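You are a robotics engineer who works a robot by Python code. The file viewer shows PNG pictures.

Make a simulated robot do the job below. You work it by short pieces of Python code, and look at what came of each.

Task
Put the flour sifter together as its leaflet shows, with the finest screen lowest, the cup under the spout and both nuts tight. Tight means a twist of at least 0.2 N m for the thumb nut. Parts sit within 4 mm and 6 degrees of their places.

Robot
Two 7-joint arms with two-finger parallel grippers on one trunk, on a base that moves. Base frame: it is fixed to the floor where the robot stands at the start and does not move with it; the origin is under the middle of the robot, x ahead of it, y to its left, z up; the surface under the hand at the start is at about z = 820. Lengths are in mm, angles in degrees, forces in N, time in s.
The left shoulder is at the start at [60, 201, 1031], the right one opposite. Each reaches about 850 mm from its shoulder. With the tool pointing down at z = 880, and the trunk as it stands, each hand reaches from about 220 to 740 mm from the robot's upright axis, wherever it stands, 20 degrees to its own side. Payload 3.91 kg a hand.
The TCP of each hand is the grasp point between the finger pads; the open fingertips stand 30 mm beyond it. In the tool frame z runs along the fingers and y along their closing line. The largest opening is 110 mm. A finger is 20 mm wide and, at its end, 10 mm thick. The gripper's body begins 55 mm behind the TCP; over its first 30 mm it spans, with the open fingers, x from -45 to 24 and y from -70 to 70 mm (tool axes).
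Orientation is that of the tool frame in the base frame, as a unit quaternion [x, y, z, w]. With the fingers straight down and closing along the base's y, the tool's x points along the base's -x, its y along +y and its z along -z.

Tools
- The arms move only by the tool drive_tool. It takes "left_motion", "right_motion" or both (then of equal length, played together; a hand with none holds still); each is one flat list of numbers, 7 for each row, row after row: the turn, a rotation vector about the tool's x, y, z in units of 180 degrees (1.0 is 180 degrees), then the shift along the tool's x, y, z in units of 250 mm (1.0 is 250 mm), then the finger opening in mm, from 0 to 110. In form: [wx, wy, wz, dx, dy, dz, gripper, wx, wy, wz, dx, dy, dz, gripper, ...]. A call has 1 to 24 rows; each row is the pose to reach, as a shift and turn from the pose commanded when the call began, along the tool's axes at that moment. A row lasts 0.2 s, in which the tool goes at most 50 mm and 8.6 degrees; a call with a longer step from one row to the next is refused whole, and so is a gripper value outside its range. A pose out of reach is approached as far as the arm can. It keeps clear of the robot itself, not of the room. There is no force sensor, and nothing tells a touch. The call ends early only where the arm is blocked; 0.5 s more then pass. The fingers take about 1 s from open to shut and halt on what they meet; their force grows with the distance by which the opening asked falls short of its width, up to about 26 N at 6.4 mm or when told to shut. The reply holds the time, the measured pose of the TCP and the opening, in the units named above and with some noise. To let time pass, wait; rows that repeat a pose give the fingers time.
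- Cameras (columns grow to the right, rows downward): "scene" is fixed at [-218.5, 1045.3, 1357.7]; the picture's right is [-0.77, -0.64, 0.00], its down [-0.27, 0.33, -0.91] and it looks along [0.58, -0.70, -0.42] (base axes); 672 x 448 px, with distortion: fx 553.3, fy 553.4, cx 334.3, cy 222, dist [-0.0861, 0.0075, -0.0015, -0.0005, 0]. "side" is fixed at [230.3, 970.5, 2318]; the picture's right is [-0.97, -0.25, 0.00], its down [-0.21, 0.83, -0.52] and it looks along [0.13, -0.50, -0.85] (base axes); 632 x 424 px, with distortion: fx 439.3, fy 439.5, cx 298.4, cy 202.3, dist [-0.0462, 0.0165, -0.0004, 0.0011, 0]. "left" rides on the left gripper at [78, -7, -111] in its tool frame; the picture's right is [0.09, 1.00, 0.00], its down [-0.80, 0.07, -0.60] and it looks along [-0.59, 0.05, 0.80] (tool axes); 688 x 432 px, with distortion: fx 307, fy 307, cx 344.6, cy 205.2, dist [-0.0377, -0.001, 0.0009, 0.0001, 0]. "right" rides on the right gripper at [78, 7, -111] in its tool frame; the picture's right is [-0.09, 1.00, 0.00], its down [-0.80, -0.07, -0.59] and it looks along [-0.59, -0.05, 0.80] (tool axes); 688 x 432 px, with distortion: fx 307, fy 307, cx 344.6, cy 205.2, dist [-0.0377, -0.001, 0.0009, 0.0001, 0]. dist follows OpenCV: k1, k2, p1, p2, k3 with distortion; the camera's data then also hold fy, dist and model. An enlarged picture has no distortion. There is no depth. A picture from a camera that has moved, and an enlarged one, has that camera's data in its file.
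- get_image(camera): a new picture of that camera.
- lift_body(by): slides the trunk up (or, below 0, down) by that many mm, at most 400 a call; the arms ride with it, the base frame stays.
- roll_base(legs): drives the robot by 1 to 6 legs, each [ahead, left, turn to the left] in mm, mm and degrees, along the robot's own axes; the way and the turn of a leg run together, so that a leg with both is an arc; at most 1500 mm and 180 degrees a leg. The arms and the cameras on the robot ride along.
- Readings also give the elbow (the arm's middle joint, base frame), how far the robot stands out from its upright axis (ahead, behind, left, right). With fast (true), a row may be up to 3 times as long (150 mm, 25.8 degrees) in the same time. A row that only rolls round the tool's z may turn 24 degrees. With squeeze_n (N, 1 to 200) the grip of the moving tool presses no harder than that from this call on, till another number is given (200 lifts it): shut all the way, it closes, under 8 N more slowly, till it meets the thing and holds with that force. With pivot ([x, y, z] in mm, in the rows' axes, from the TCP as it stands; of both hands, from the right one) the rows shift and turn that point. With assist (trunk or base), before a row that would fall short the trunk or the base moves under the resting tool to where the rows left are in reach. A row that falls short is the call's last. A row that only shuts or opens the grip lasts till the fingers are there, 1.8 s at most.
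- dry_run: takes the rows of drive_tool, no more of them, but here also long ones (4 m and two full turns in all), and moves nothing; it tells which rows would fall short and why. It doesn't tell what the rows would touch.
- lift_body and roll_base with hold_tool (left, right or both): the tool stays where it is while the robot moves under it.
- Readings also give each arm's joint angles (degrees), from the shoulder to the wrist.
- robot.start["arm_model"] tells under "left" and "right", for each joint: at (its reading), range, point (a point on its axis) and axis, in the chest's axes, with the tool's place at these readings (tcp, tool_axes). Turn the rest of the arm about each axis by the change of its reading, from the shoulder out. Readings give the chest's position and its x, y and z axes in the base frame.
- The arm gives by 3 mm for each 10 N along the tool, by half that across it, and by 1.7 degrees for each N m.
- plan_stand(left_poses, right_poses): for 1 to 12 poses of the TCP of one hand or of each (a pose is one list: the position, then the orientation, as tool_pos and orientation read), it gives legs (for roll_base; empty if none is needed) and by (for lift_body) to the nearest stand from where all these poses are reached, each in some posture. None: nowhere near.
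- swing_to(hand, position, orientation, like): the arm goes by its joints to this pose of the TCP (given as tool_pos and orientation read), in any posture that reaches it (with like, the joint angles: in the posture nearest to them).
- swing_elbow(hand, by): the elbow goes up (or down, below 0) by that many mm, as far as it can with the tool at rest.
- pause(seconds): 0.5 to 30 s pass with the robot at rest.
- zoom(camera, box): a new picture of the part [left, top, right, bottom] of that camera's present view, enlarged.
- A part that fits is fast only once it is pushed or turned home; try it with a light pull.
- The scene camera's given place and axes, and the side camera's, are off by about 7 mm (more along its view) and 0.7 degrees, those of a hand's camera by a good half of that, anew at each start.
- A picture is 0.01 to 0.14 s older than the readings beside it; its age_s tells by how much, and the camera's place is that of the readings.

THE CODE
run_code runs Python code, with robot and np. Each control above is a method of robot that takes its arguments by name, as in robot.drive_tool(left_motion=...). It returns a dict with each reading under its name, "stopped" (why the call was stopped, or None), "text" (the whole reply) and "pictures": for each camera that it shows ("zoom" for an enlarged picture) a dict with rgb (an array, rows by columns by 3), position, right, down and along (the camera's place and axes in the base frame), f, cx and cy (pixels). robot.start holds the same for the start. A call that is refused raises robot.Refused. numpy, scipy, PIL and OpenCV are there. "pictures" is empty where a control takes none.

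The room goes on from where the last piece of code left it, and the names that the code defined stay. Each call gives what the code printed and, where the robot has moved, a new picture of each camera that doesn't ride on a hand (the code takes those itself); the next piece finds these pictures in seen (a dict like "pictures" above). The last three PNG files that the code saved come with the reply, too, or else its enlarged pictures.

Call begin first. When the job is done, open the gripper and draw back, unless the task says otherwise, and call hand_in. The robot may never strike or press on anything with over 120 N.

Request:
begin()

```text
The code runs in /workdir/runs/start0.
time_s: 0.0
left_tool_pos: [385.1, 503.3, 1120.2]
left_orientation: [0.0, 1.0, -0.001, 0.0]
left_width: 110.3
left_joint angles: [25.6, 10.6, -4.3, 70.4, -16.5, 88.8, -30.9]
left_elbow: [113.4, 342.6, 1334.5]
right_tool_pos: [372.2, 61.9, 1187.6]
right_orientation: [0.0, 1.0, 0.0, -0.001]
right_width: 110.2
right_joint angles: [-49.6, 31.0, 0.7, 66.2, -13.2, 98.3, 50.1]
right_elbow: [172.7, -176.2, 1347.8]
trunk travel left (down, up): [-475.0, 115.0]
robot x, y, heading: [0.9, -0.1, -0.3]
stands out: [437.0, 287.0, 572.0, 298.0]
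chest position: [1.0, 1.7, 1031.2]
chest axes: [[1.0, 0.0, -0.0014], [0.0, 1.0, -0.0012], [0.0014, 0.0012, 1.0]]
at 0 s; pictures: scene, side
```

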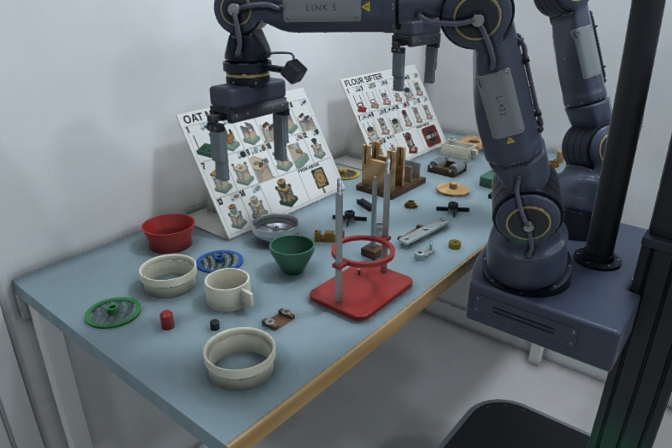

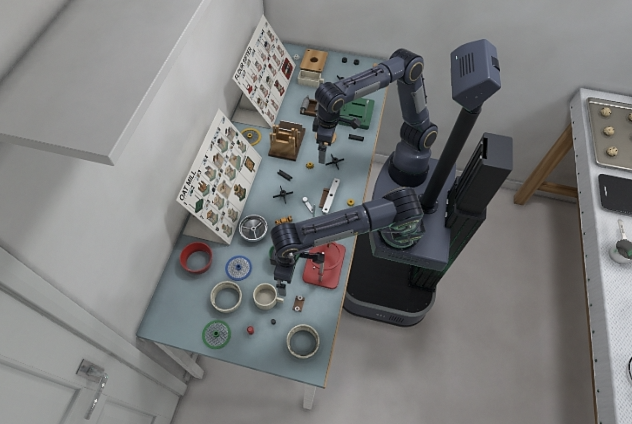

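```python
from PIL import Image
import cv2
def save(p,name):
    Image.fromarray(np.asarray(p['rgb']).astype(np.uint8)).save(name)
print(robot.start.keys())
print(robot.start['arm_model'])
r=robot.get_image(camera='left'); save(r['pictures']['left'],'l.png')
print({k:v for k,v in r['pictures']['left'].items() if k!='rgb'})
print(r['text'])
r=robot.get_image(camera='right'); save(r['pictures']['right'],'r.png')
r=robot.zoom(camera='scene',box=[330,55,460,170]); save(r['pictures']['zoom'],'z.png')
print({k:v for k,v in r['pictures']['zoom'].items() if k!='rgb'}, r['pictures']['zoom']['rgb'].shape)
```

```text
dict_keys(['stopped', 'text', 'time_s', 'left_tool_pos', 'left_orientation', 'left_width', 'left_joint angles', 'left_elbow', 'right_tool_pos', 'right_orientation', 'right_width', 'right_joint angles', 'right_elbow', 'trunk travel left (down, up)', 'robot x, y, heading', 'stands out', 'chest position', 'chest axes', 'pictures', 'arm_model'])
{'left': {'at': [25.59, 10.63, -4.3, 70.36, -16.53, 88.82, -30.9], 'range': [[-129.0, 129.0], [-84.0, 118.0], [-147.0, 147.0], [2.0, 152.0], [-164.0, 164.0], [-115.0, 115.0], [-172.0, 172.0]], 'point': [[58.7, 145.2, -150.7], [58.5, 200.2, 0.6], [75.3, 241.8, 91.5], [114.3, 339.0, 303.6], [200.0, 390.3, 301.8], [382.0, 499.2, 297.9], [382.1, 499.3, 227.9]], 'axis': [[-0.0013, 0.3418, 0.9398], [-0.4315, 0.8476, -0.3089], [-0.165, -0.4108, -0.8967], [-0.4968, 0.82, -0.2842], [-0.858, -0.5134, 0.0183], [-0.5135, 0.8581, 0.0002], [-0.0019, -0.0014, 1.0]], 'slides': [False, False, False, False, False, False, False], 'tcp': [382.4, 499.5, 92.9], 'tool_axes': [[-1.0, 0.0001, -0.0019], [0.0001, 1.0, 0.0014], [0.0019, 0.0014, -1.0]]}, 'right': {'at': [-49.63, 30.96, 0.69, 66.21, -13.16, 98.28, 50.14], 'range': [[-129.0, 129.0], [-84.0, 118.0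], [-147.0, 147.0], [2.0, 152.0], [-164.0, 164.0], [-115.0, 115.0], [-172.0, 172.0]], 'point': [[58.7, -147.3, -151.1], [58.5, -202.7, 0.1], [92.2, -195.3, 95.4], [170.7, -178.0, 318.0], [234.0, -102.2, 332.6], [368.5, 58.9, 363.6], [368.6, 59.0, 293.6]], 'axis': [[0.0013, 0.344, -0.939], [-0.7622, 0.6082, 0.2217], [0.3318, 0.073, 0.9405], [-0.7688, 0.5986, 0.2248], [0.634, 0.7594, 0.1462], [-0.7676, 0.641, -0.0004], [0.0017, 0.0015, -1.0]], 'slides': [False, False, False, False, False, False, False], 'tcp': [368.8, 59.2, 158.6], 'tool_axes': [[-1.0, 0.0001, -0.0017], [0.0001, 1.0, 0.0015], [0.0017, 0.0015, -1.0]]}}
{'position': array([ 305.1,  495.4, 1231.6]), 'right': array([-0.087 ,  0.9962, -0.0022]), 'down': array([0.8012, 0.0712, 0.5941]), 'along': array([ 0.592 ,  0.0499, -0.8044]), 'f': 307.0, 'cx': 344.6, 'cy': 205.2, 'fy': 307.0, 'dist': array([-0.0377, -0.001 ,  0.0009,  0.0001,  0.    ]), 'model': 'radial', 'age_s': 0.021}
taken
{'position': array([-218.5, 1045.3, 1357.7]), 'right': array([-0.771 , -0.6368,  0.    ]), 'down': array([-0.2696,  0.3265, -0.9059]), 'along': array([ 0.5769, -0.6985, -0.4234]), 'f': 2121.8, 'cx': 100.2, 'cy': 647.2, 'age_s': 0.025} (448, 672, 3)
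at 0 s; pictures: l.png, r.png, z.png
```

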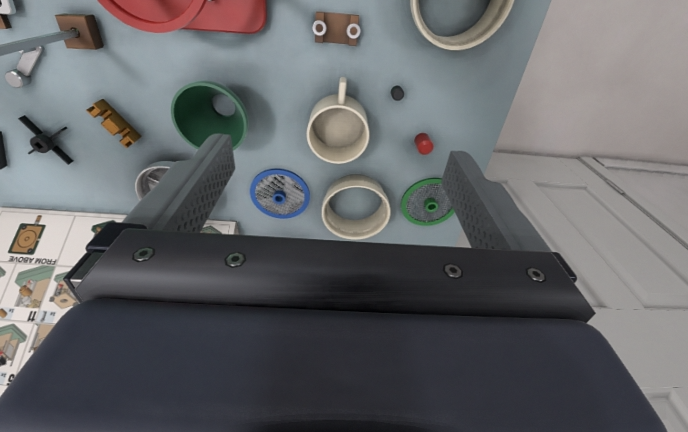

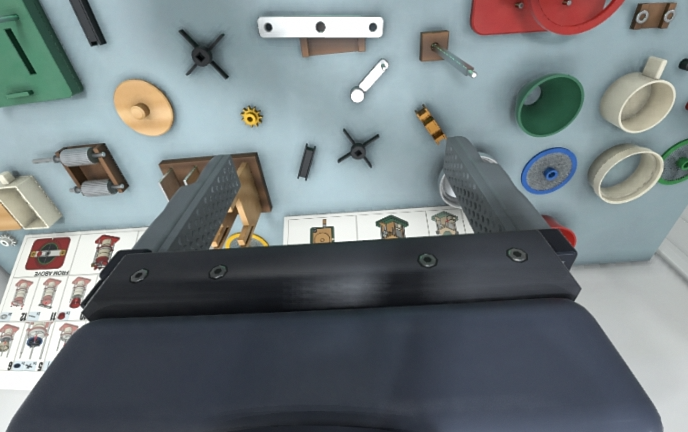

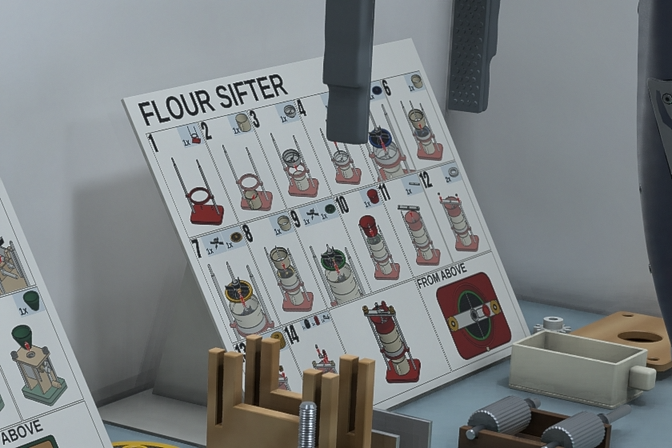

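```python
lib = r'''
import numpy as np, cv2, time
from PIL import Image, ImageDraw
from scipy.spatial.transform import Rotation as Rot, Slerp
def save(p,name,scale=1,rot=False):
    a=np.asarray(p['rgb'] if isinstance(p,dict) else p).astype(np.uint8)
    if rot: a=a[::-1,::-1]
    if scale!=1: a=cv2.resize(np.ascontiguousarray(a),None,fx=scale,fy=scale,interpolation=cv2.INTER_CUBIC)
    Image.fromarray(a).save(name)
def Kd(p):
    K=np.array([[p['f'],0,p['cx']],[0,p.get('fy',p['f']),p['cy']],[0,0,1.]])
    d=np.array(p.get('dist',np.zeros(5)),float)
    return K,d
def camR(p): return np.array([p['right'],p['down'],p['along']],float).T
def ray(p,uv):
    K,d=Kd(p)
    x=cv2.undistortPoints(np.array(uv,float).reshape(-1,1,2),K,d).reshape(-1,2)
    v=np.c_[x,np.ones(len(x))]@camR(p).T
    v/=np.linalg.norm(v,axis=1)[:,None]
    return np.array(p['position'],float),(v[0] if np.ndim(uv)==1 else v)
def onz(p,uv,z):
    o,v=ray(p,uv)
    if v.ndim==1: return o+v*(z-o[2])/v[2]
    return o+v*((z-o[2])/v[:,2])[:,None]
def proj(p,P):
    K,d=Kd(p); P=np.array(P,float)
    Q=(P.reshape(-1,3)-p['position'])@camR(p)
    uv,_=cv2.projectPoints(Q,np.zeros(3),np.zeros(3),K,d)
    uv=uv.reshape(-1,2)
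    return uv[0] if P.ndim==1 else uv
def tri(*obs):
    A=np.zeros((3,3));b=np.zeros(3);rs=[]
    for p,uv in obs:
        o,v=ray(p,uv);M=np.eye(3)-np.outer(v,v);A+=M;b+=M@o;rs.append((o,M))
    X=np.linalg.solve(A,b)
    return X,[round(float(np.linalg.norm(M@(X-o))),1) for o,M in rs]
np.set_printoptions(precision=2,suppress=True,linewidth=160)
'''
open('lib.py','w').write(lib); exec(lib)
S0=robot.start['pictures']['scene']; D0=robot.start['pictures']['side']
print(tri((S0,(341,80)),(D0,(232,79))))
print(tri((S0,(415,65)),(D0,(263,15))))
print(tri((S0,(445,143)),(D0,(295,63))))
print(tri((S0,(230,446)),(D0,(324,385))))
print(tri((S0,(13,281)),(D0,(137,334))))
r=robot.zoom(camera='side',box=[150,190,370,370]); save(r['pictures']['zoom'],'z1.png',1.5)
r=robot.zoom(camera='side',box=[200,30,400,230]); save(r['pictures']['zoom'],'z2.png',1.5)
r=robot.zoom(camera='scene',box=[260,130,500,320]); save(r['pictures']['zoom'],'z3.png',1.5)
```

```text
(array([ 840.18, -280.  , 1042.76]), [7.6, 7.6])
(array([ 845.86, -720.13, 1035.26]), [12.2, 12.2])
(array([ 700.85, -731.55,  769.43]), [16.7, 16.7])
(array([208.69, 732.85, 800.82]), [4.2, 4.2])
(array([872.58, 735.21, 791.  ]), [5.9, 5.9])
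at 0 s; pictures: z1.png, z2.png, z3.png
```

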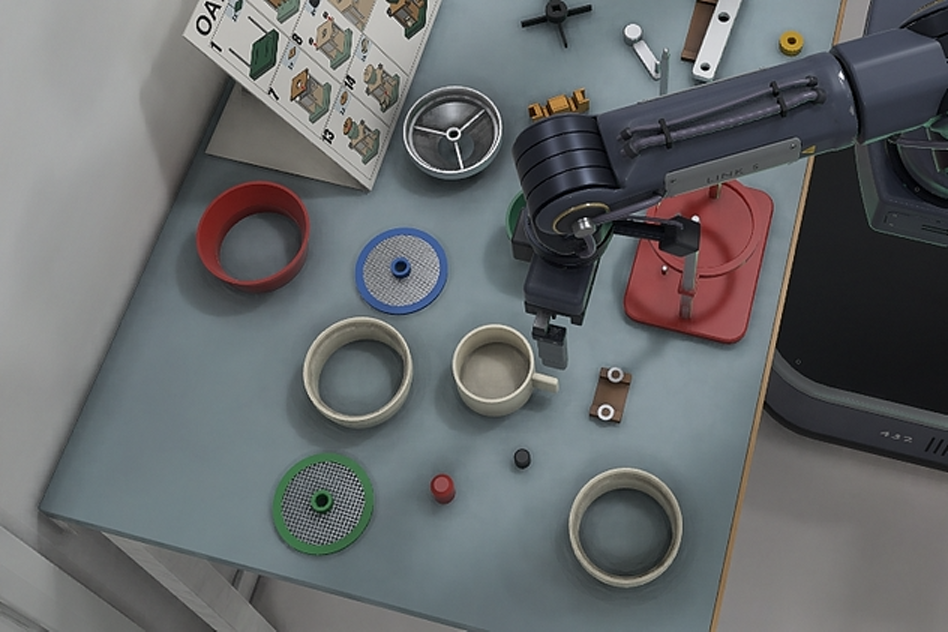

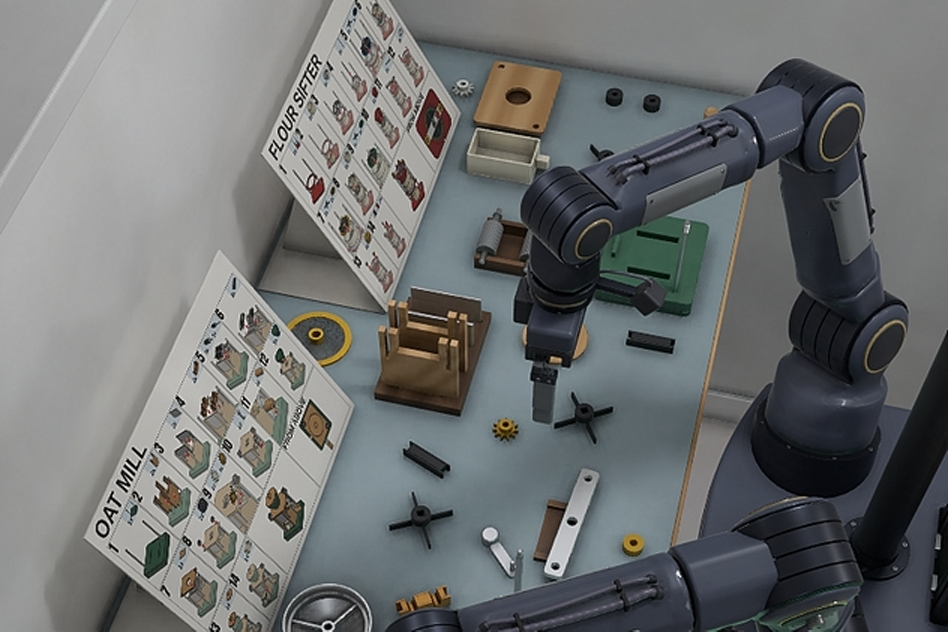

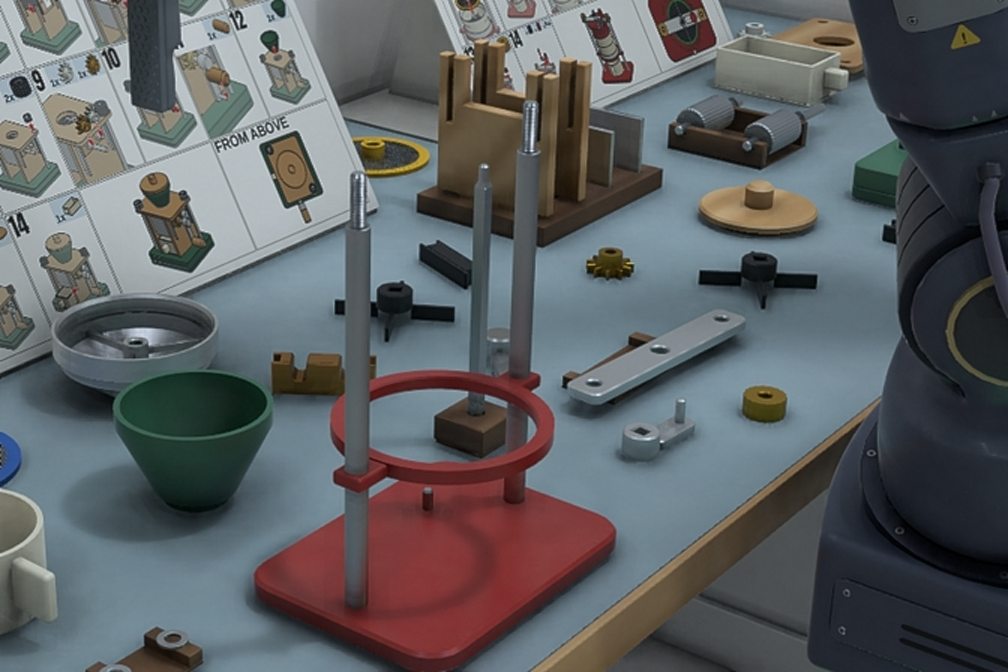

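```python
lib2 = r'''
ST={}
CMD={}
GR={'left':110.,'right':110.}
def upd(r):
    for k,v in r.items():
        if k not in('pictures','text'): ST[k]=v
    return r
def meas(h):
    return np.array(ST[h+'_tool_pos'],float),Rot.from_quat(ST[h+'_orientation'])
def sync(h=None):
    for k in (['left','right'] if h is None else [h]): CMD[k]=meas(k)
R0=Rot.from_quat([0,1,0,0])
def ori(yaw=0,tilt=0,roll=0):
    # yaw about base z; tilt>0: fingers lean to the (yawed) +x; roll>0: fingers lean to (yawed) +y
    return Rot.from_euler('z',yaw,degrees=True)*Rot.from_euler('x',roll,degrees=True)*Rot.from_euler('y',-tilt,degrees=True)*R0
def rows_for(h,poses,grips):
    p0,Q0=CMD[h];out=[]
    for (p,Q),g in zip(poses,grips):
        out+=list((Q0.inv()*Q).as_rotvec()/np.pi)+list(Q0.inv().apply(p-p0)/250.)+[float(g)]
    return [float(x) for x in out]
def interp(a,b,step,astep):
    p0,Q0=a;p1,Q1=b
    rv=(Q0.inv()*Q1).as_rotvec()
    n=max(1,int(np.ceil(max(np.linalg.norm(p1-p0)/step,np.degrees(np.linalg.norm(rv))/astep)-1e-6)))
    return [(p0+(p1-p0)*i/n,Q0*Rot.from_rotvec(rv*i/n)) for i in range(1,n+1)]
def rep(h):
    p,Q=meas(h);pc,Qc=CMD[h]
    print(h,'pos',p,'err',p-pc,'rot err',np.degrees((Q*Qc.inv()).as_rotvec()),'w',ST[h+'_width'],'t',ST['time_s'])
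def play(h,poses,grips=None,quiet=False,**kw):
    if grips is None: grips=[GR[h]]*len(poses)
    for i in range(0,len(poses),24):
        ps=poses[i:i+24];gs=grips[i:i+24]
        r=upd(robot.drive_tool(**{h+'_motion':rows_for(h,ps,gs)},**kw))
        CMD[h]=ps[-1];GR[h]=gs[-1]
        if r['stopped']:
            print('STOPPED',r['stopped']);print(r['text'][:600]);rep(h);sync(h);raise RuntimeError('stopped')
    if not quiet: rep(h)
    return r
def go(h,p=None,Q=None,g=None,step=40,astep=7,quiet=False,**kw):
    p=CMD[h][0] if p is None else np.array(p,float)
    Q=CMD[h][1] if Q is None else Q
    ps=interp(CMD[h],(p,Q),step,astep)
    return play(h,ps,[GR[h] if g is None else g]*len(ps),quiet=quiet,**kw)
def via(h,pts,g=None,step=40,astep=7,quiet=False,**kw):
    cur=CMD[h];ps=[]
    for p,Q in pts:
        nx=(cur[0] if p is None else np.array(p,float),cur[1] if Q is None else Q)
        ps+=interp(cur,nx,step,astep);cur=nx
    return play(h,ps,[GR[h] if g is None else g]*len(ps),quiet=quiet,**kw)
def rel(h,d,**kw): return go(h,CMD[h][0]+np.array(d,float),**kw)
def grip(h,g,quiet=False,**kw): return play(h,[CMD[h]],[g],quiet=quiet,**kw)
def dry(h,pts):
    cur=CMD[h];ps=[]
    for p,Q in pts:
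        nx=(cur[0] if p is None else np.array(p,float),cur[1] if Q is None else Q);ps.append(nx);cur=nx
    r=robot.dry_run(**{h+'_motion':rows_for(h,ps,[GR[h]]*len(ps))});print(r['text'][:900]);return r
def img(c):
    r=robot.get_image(camera=c);return r['pictures'][c]
def zoom(c,box):
    return robot.zoom(camera=c,box=[int(round(b)) for b in box])['pictures']['zoom']
def joints(h): print(h,ST[h+'_joint angles'],'elbow',ST[h+'_elbow'],'chest',ST['chest position'])
'''
open('lib2.py','w').write(lib2); exec(lib2)
upd(robot.start); sync()
CMD['left']=(CMD['left'][0],R0);CMD['right']=(CMD['right'][0],R0)
dry('right',[([450,-200,1190],ori(0,15)),([590,-490,1090],ori(0,37))])
```

```text
every row is in reach
at 0 s; pictures: scene, side
```

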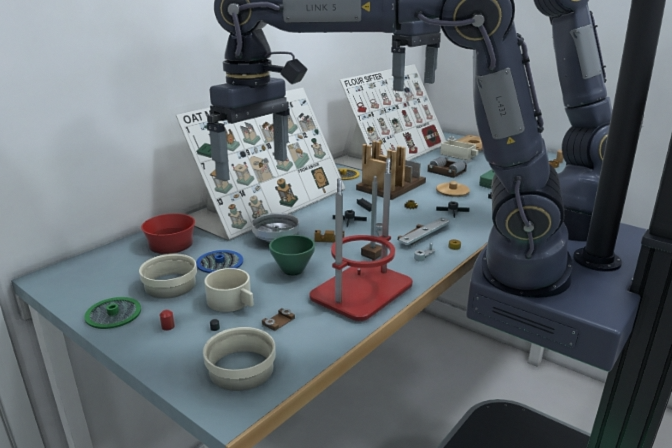

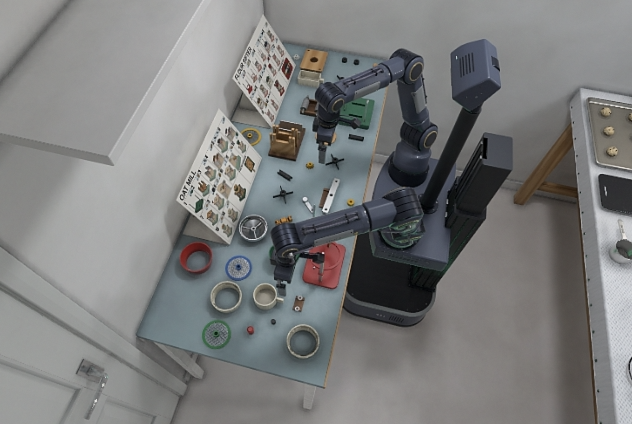

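```python
via('right',[([450,-200,1190],ori(0,15)),([590,-490,1100],ori(0,37))]); joints('right')
P=img('right'); save(P,'r.png',2,rot=True)
```

```text
right pos [ 590.1 -491.5 1099.9] err [ 0.1 -1.5 -0.1] rot err [ 0.07 -0.09 -0.22] w 110.2 t 4.3
right [15.8, 24.1, -15.4, 64.8, 10.7, 50.5, -38.0] elbow [190.2, -343.5, 1308.8] chest [1.2, 0.7, 1030.0]
at 4 s; pictures: scene, side, r.png
```

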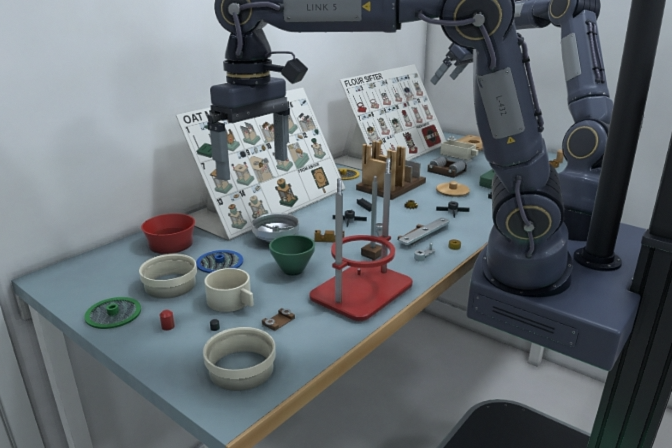

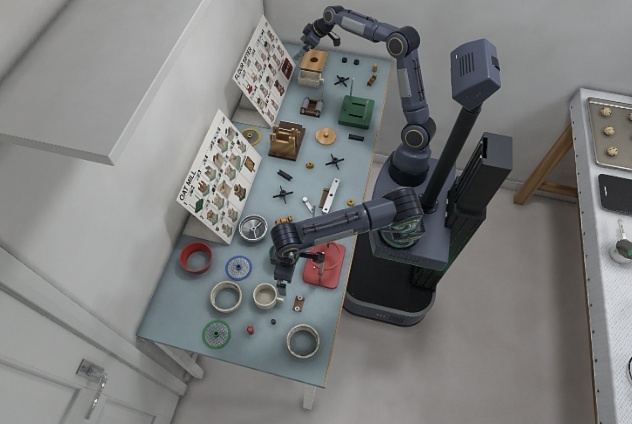

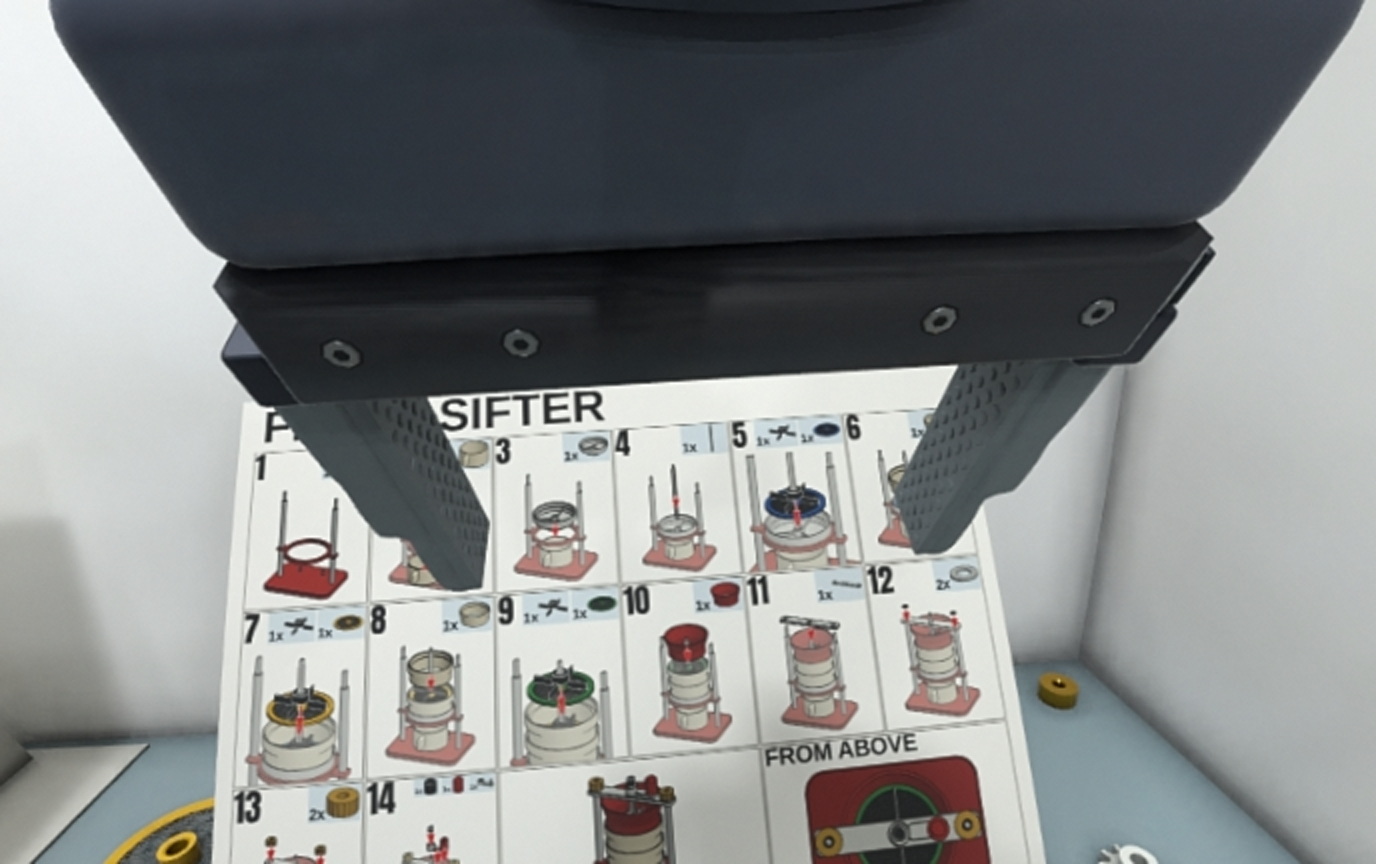

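```python
def zr(x0,y0,x1,y1,name,c='right',sc=2):
    z=zoom(c,[688-x1/2,432-y1/2,688-x0/2,432-y0/2]); save(z,name,sc,rot=True); return z
zr(490,410,870,600,'a.png')
zr(230,590,630,800,'b.png')
zr(620,555,1020,760,'c.png')
```

```text
at 4 s; pictures: a.png, b.png, c.png
```

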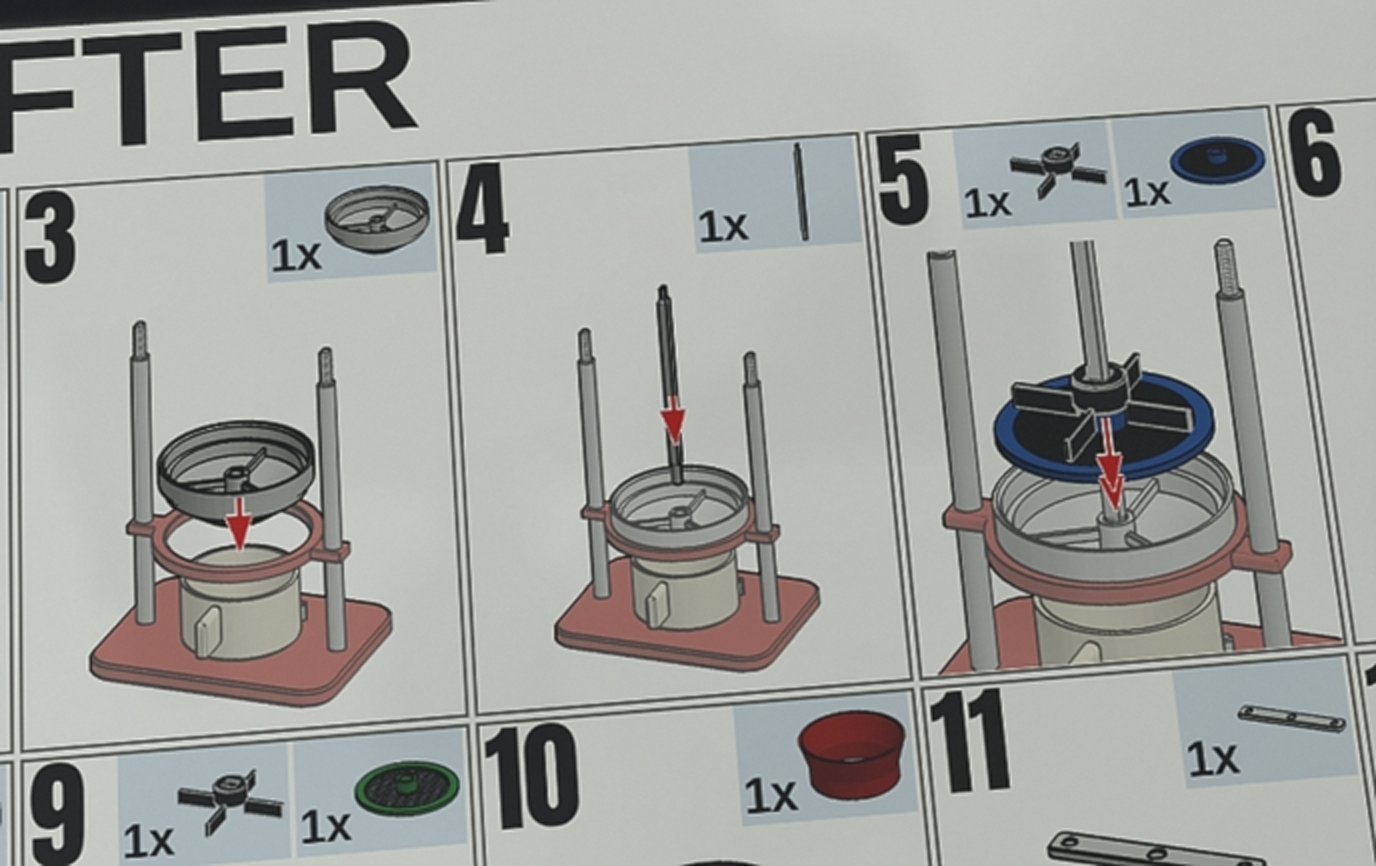

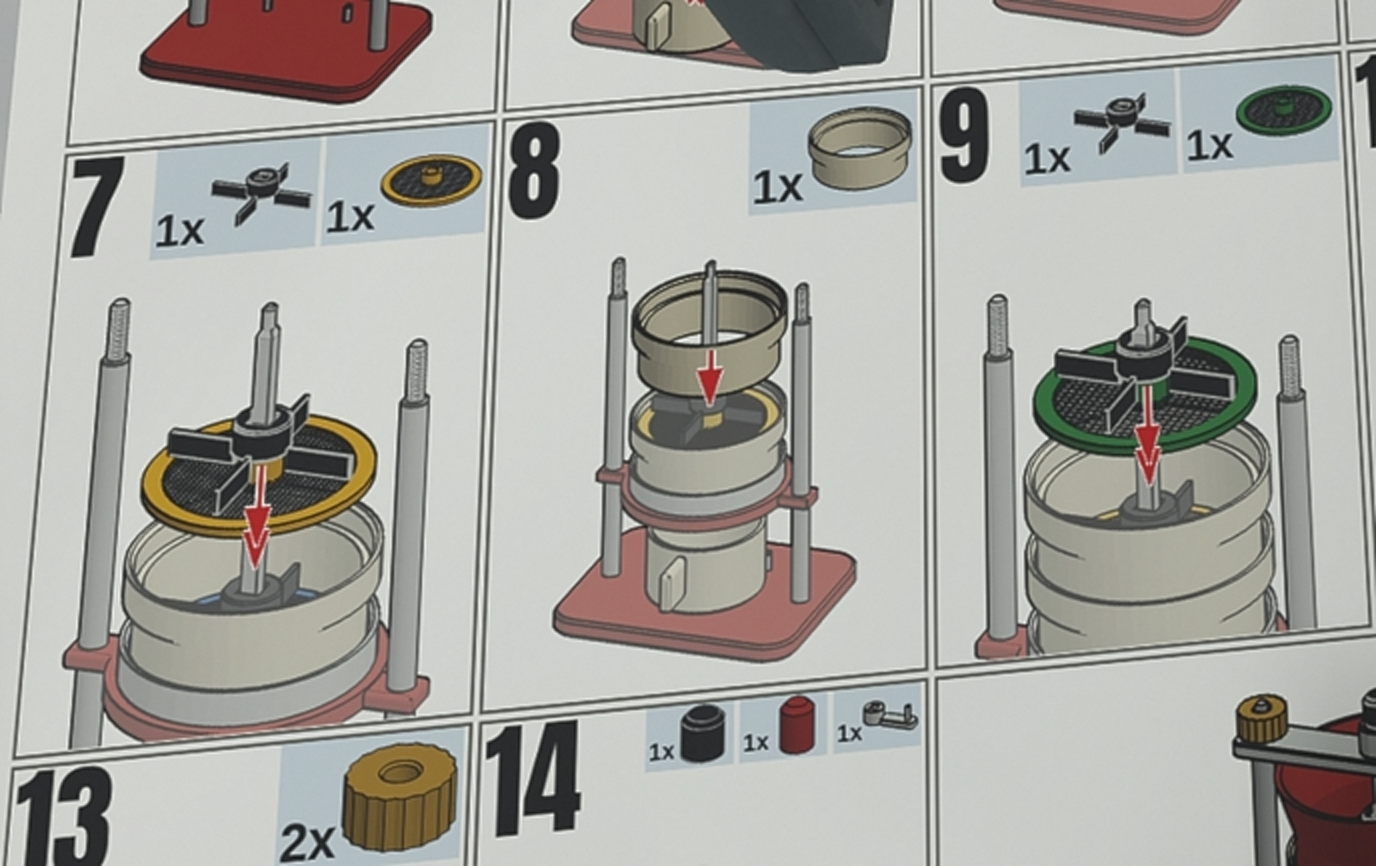

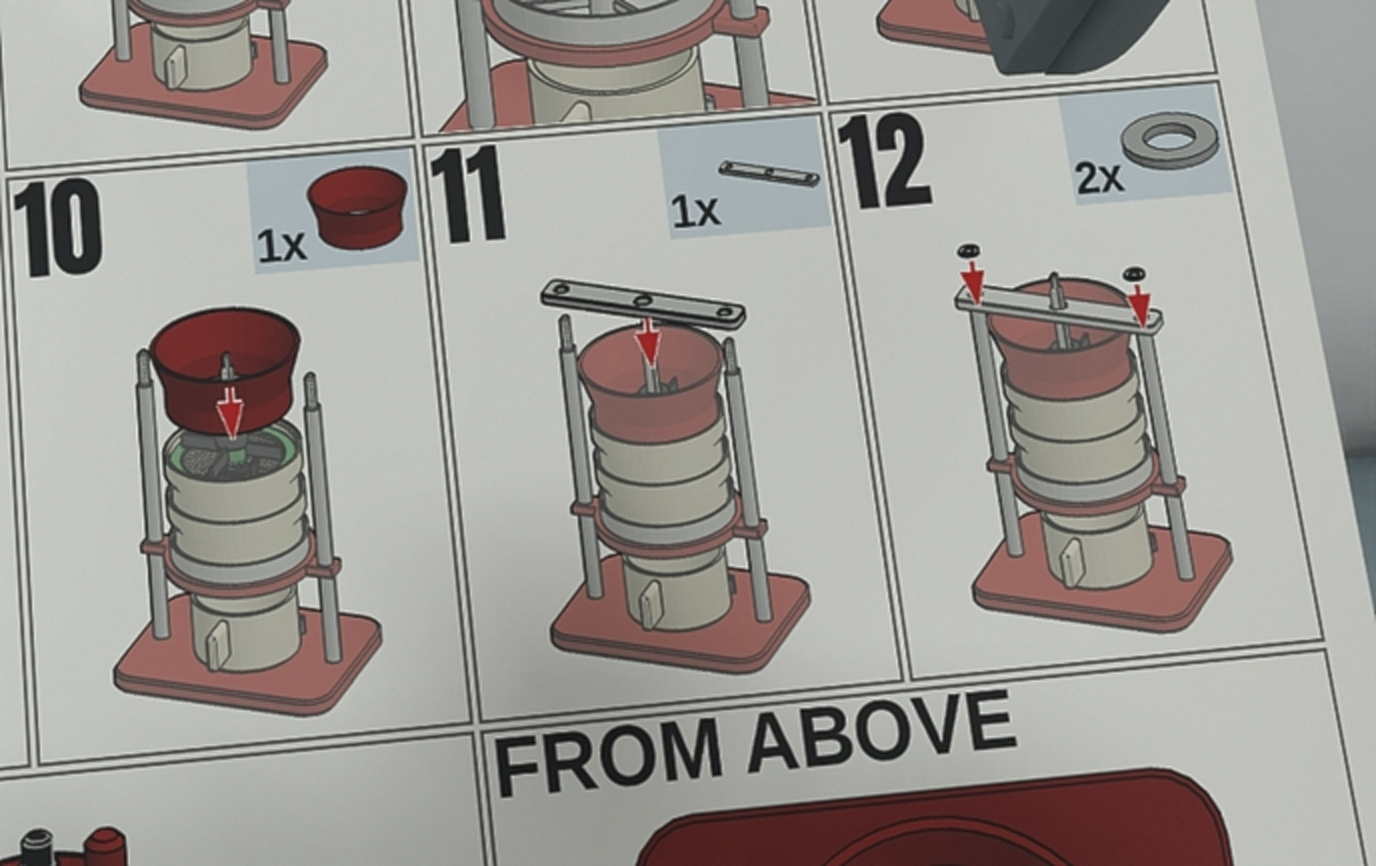

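```python
go('right',[570,-490,1070],ori(0,25),g=0)
P=img('right'); save(P,'r.png',2,rot=True)
```

```text
right pos [ 569.  -490.3 1071.3] err [-1.  -0.3  1.3] rot err [-0.09  0.04 -0.14] w 0.1 t 5.6
at 6 s; pictures: scene, side, r.png
```

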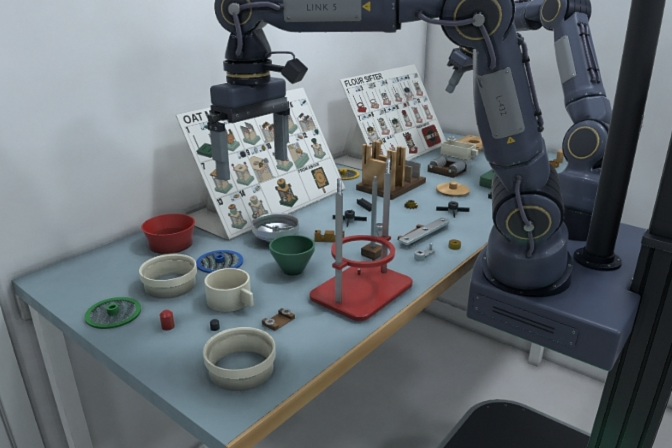

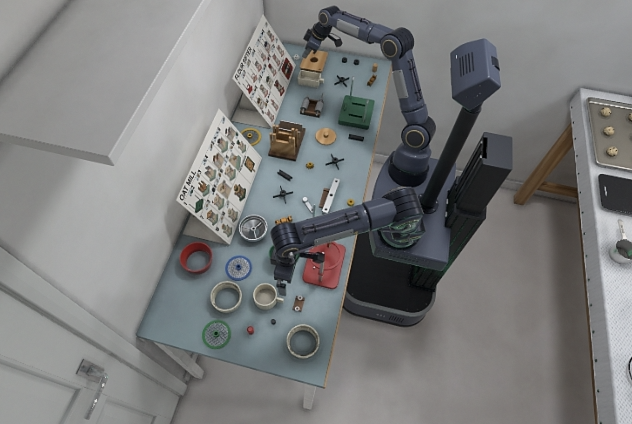

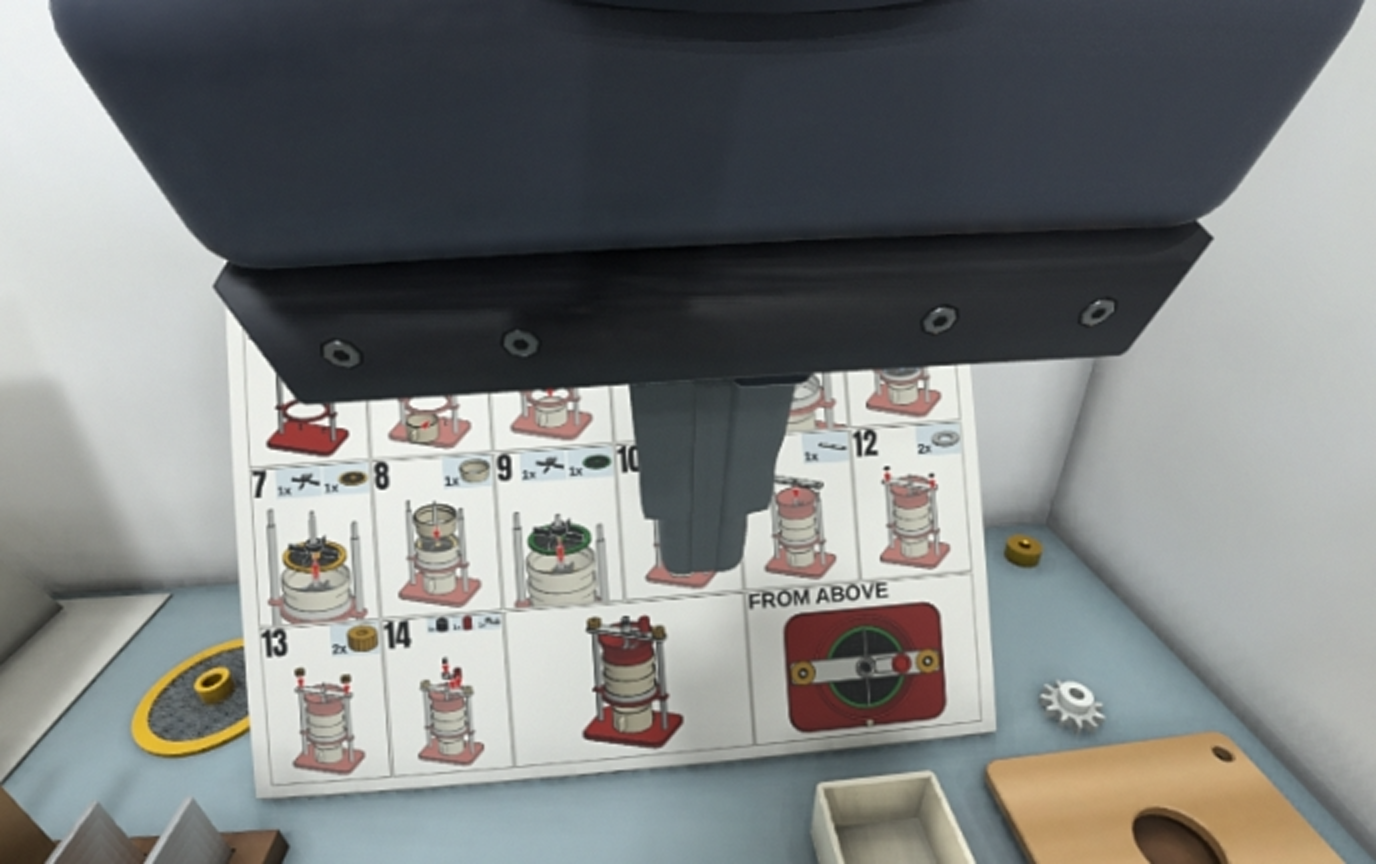

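```python
zr(255,610,515,790,'a.png')
zr(510,595,750,760,'b.png')
zr(740,575,990,750,'c.png')
```

```text
at 6 s; pictures: a.png, b.png, c.png
```

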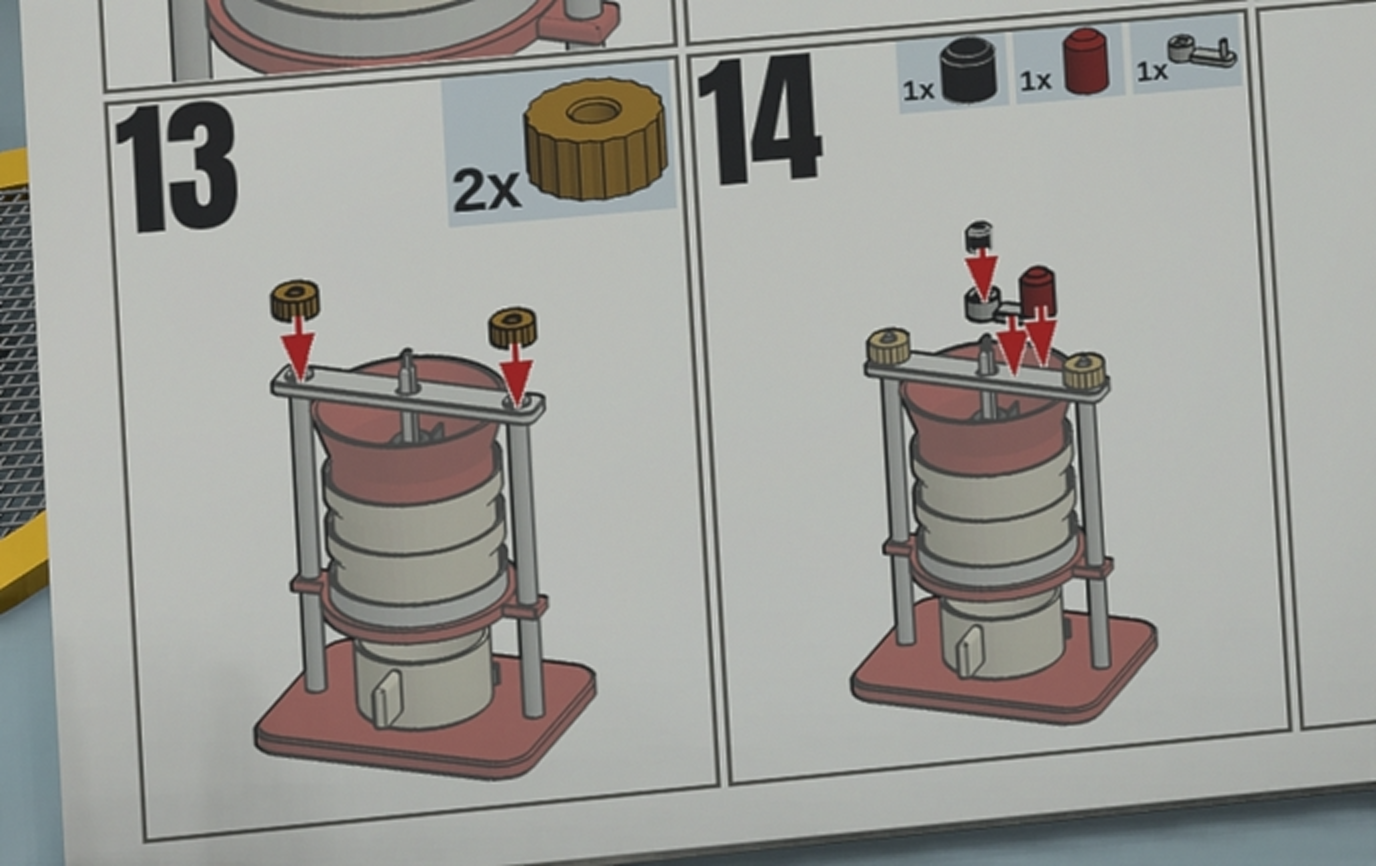

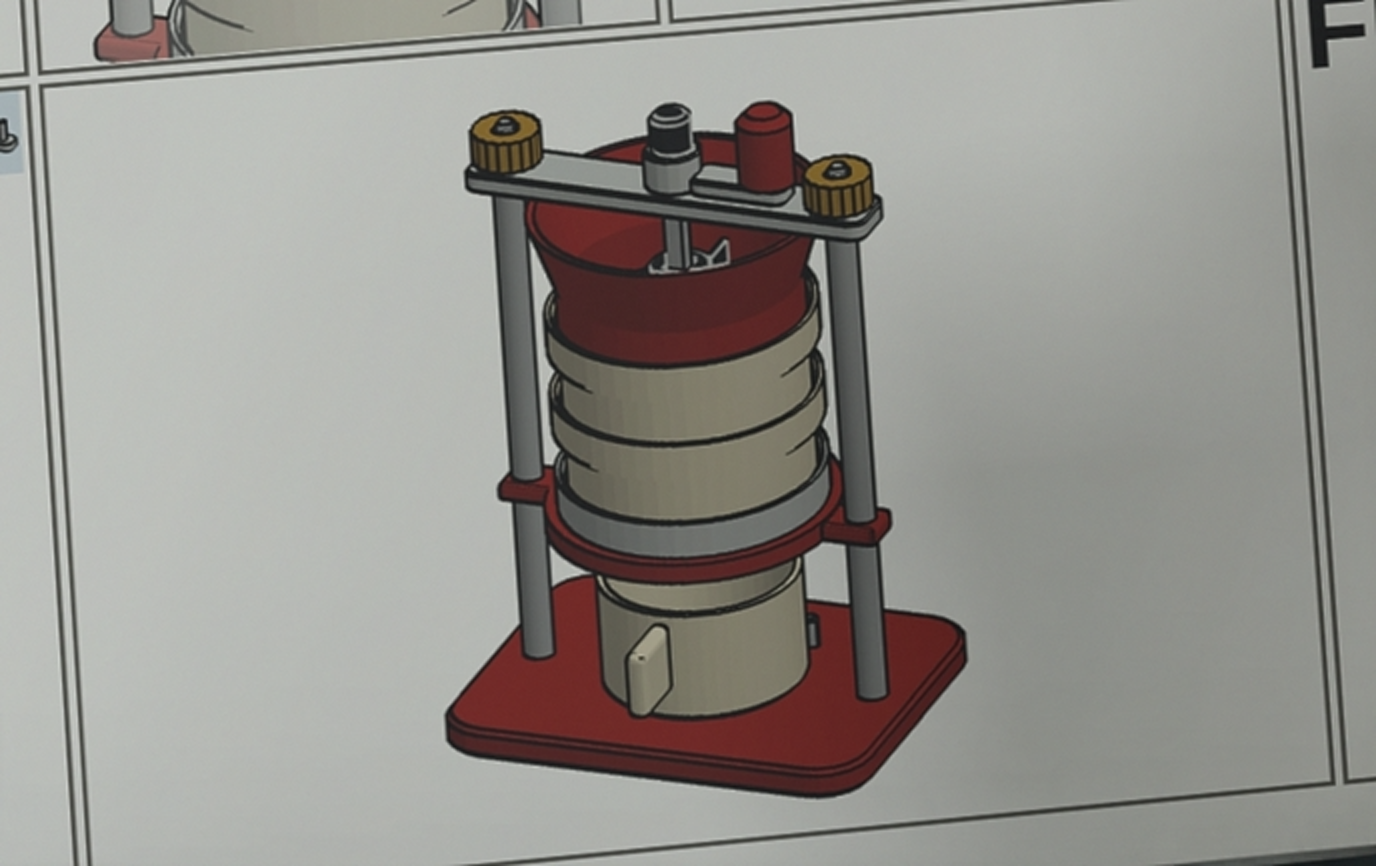

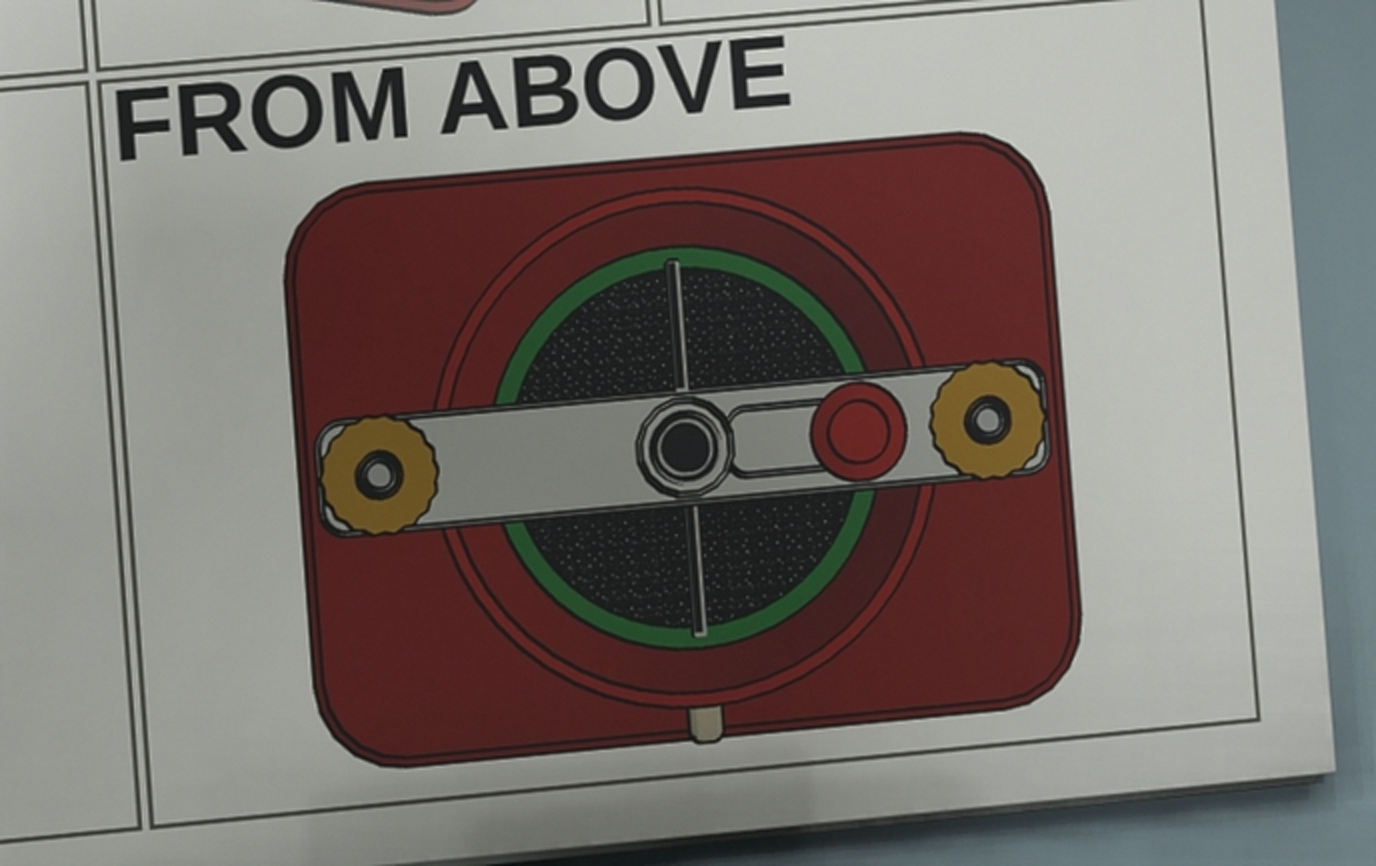

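```python
go('right',[590,-470,1110],ori(0,42))
P=img('right'); 
zr(220,480,520,700,'a.png')
zr(740,440,1060,660,'b.png')
save(P,'r.png',2,rot=True)
```

```text
right pos [ 588.8 -468.7 1111.2] err [-1.2  1.3  1.2] rot err [-0.07  0.06 -0.15] w 0.1 t 6.7
at 7 s; pictures: scene, side, a.png, b.png, r.png
```

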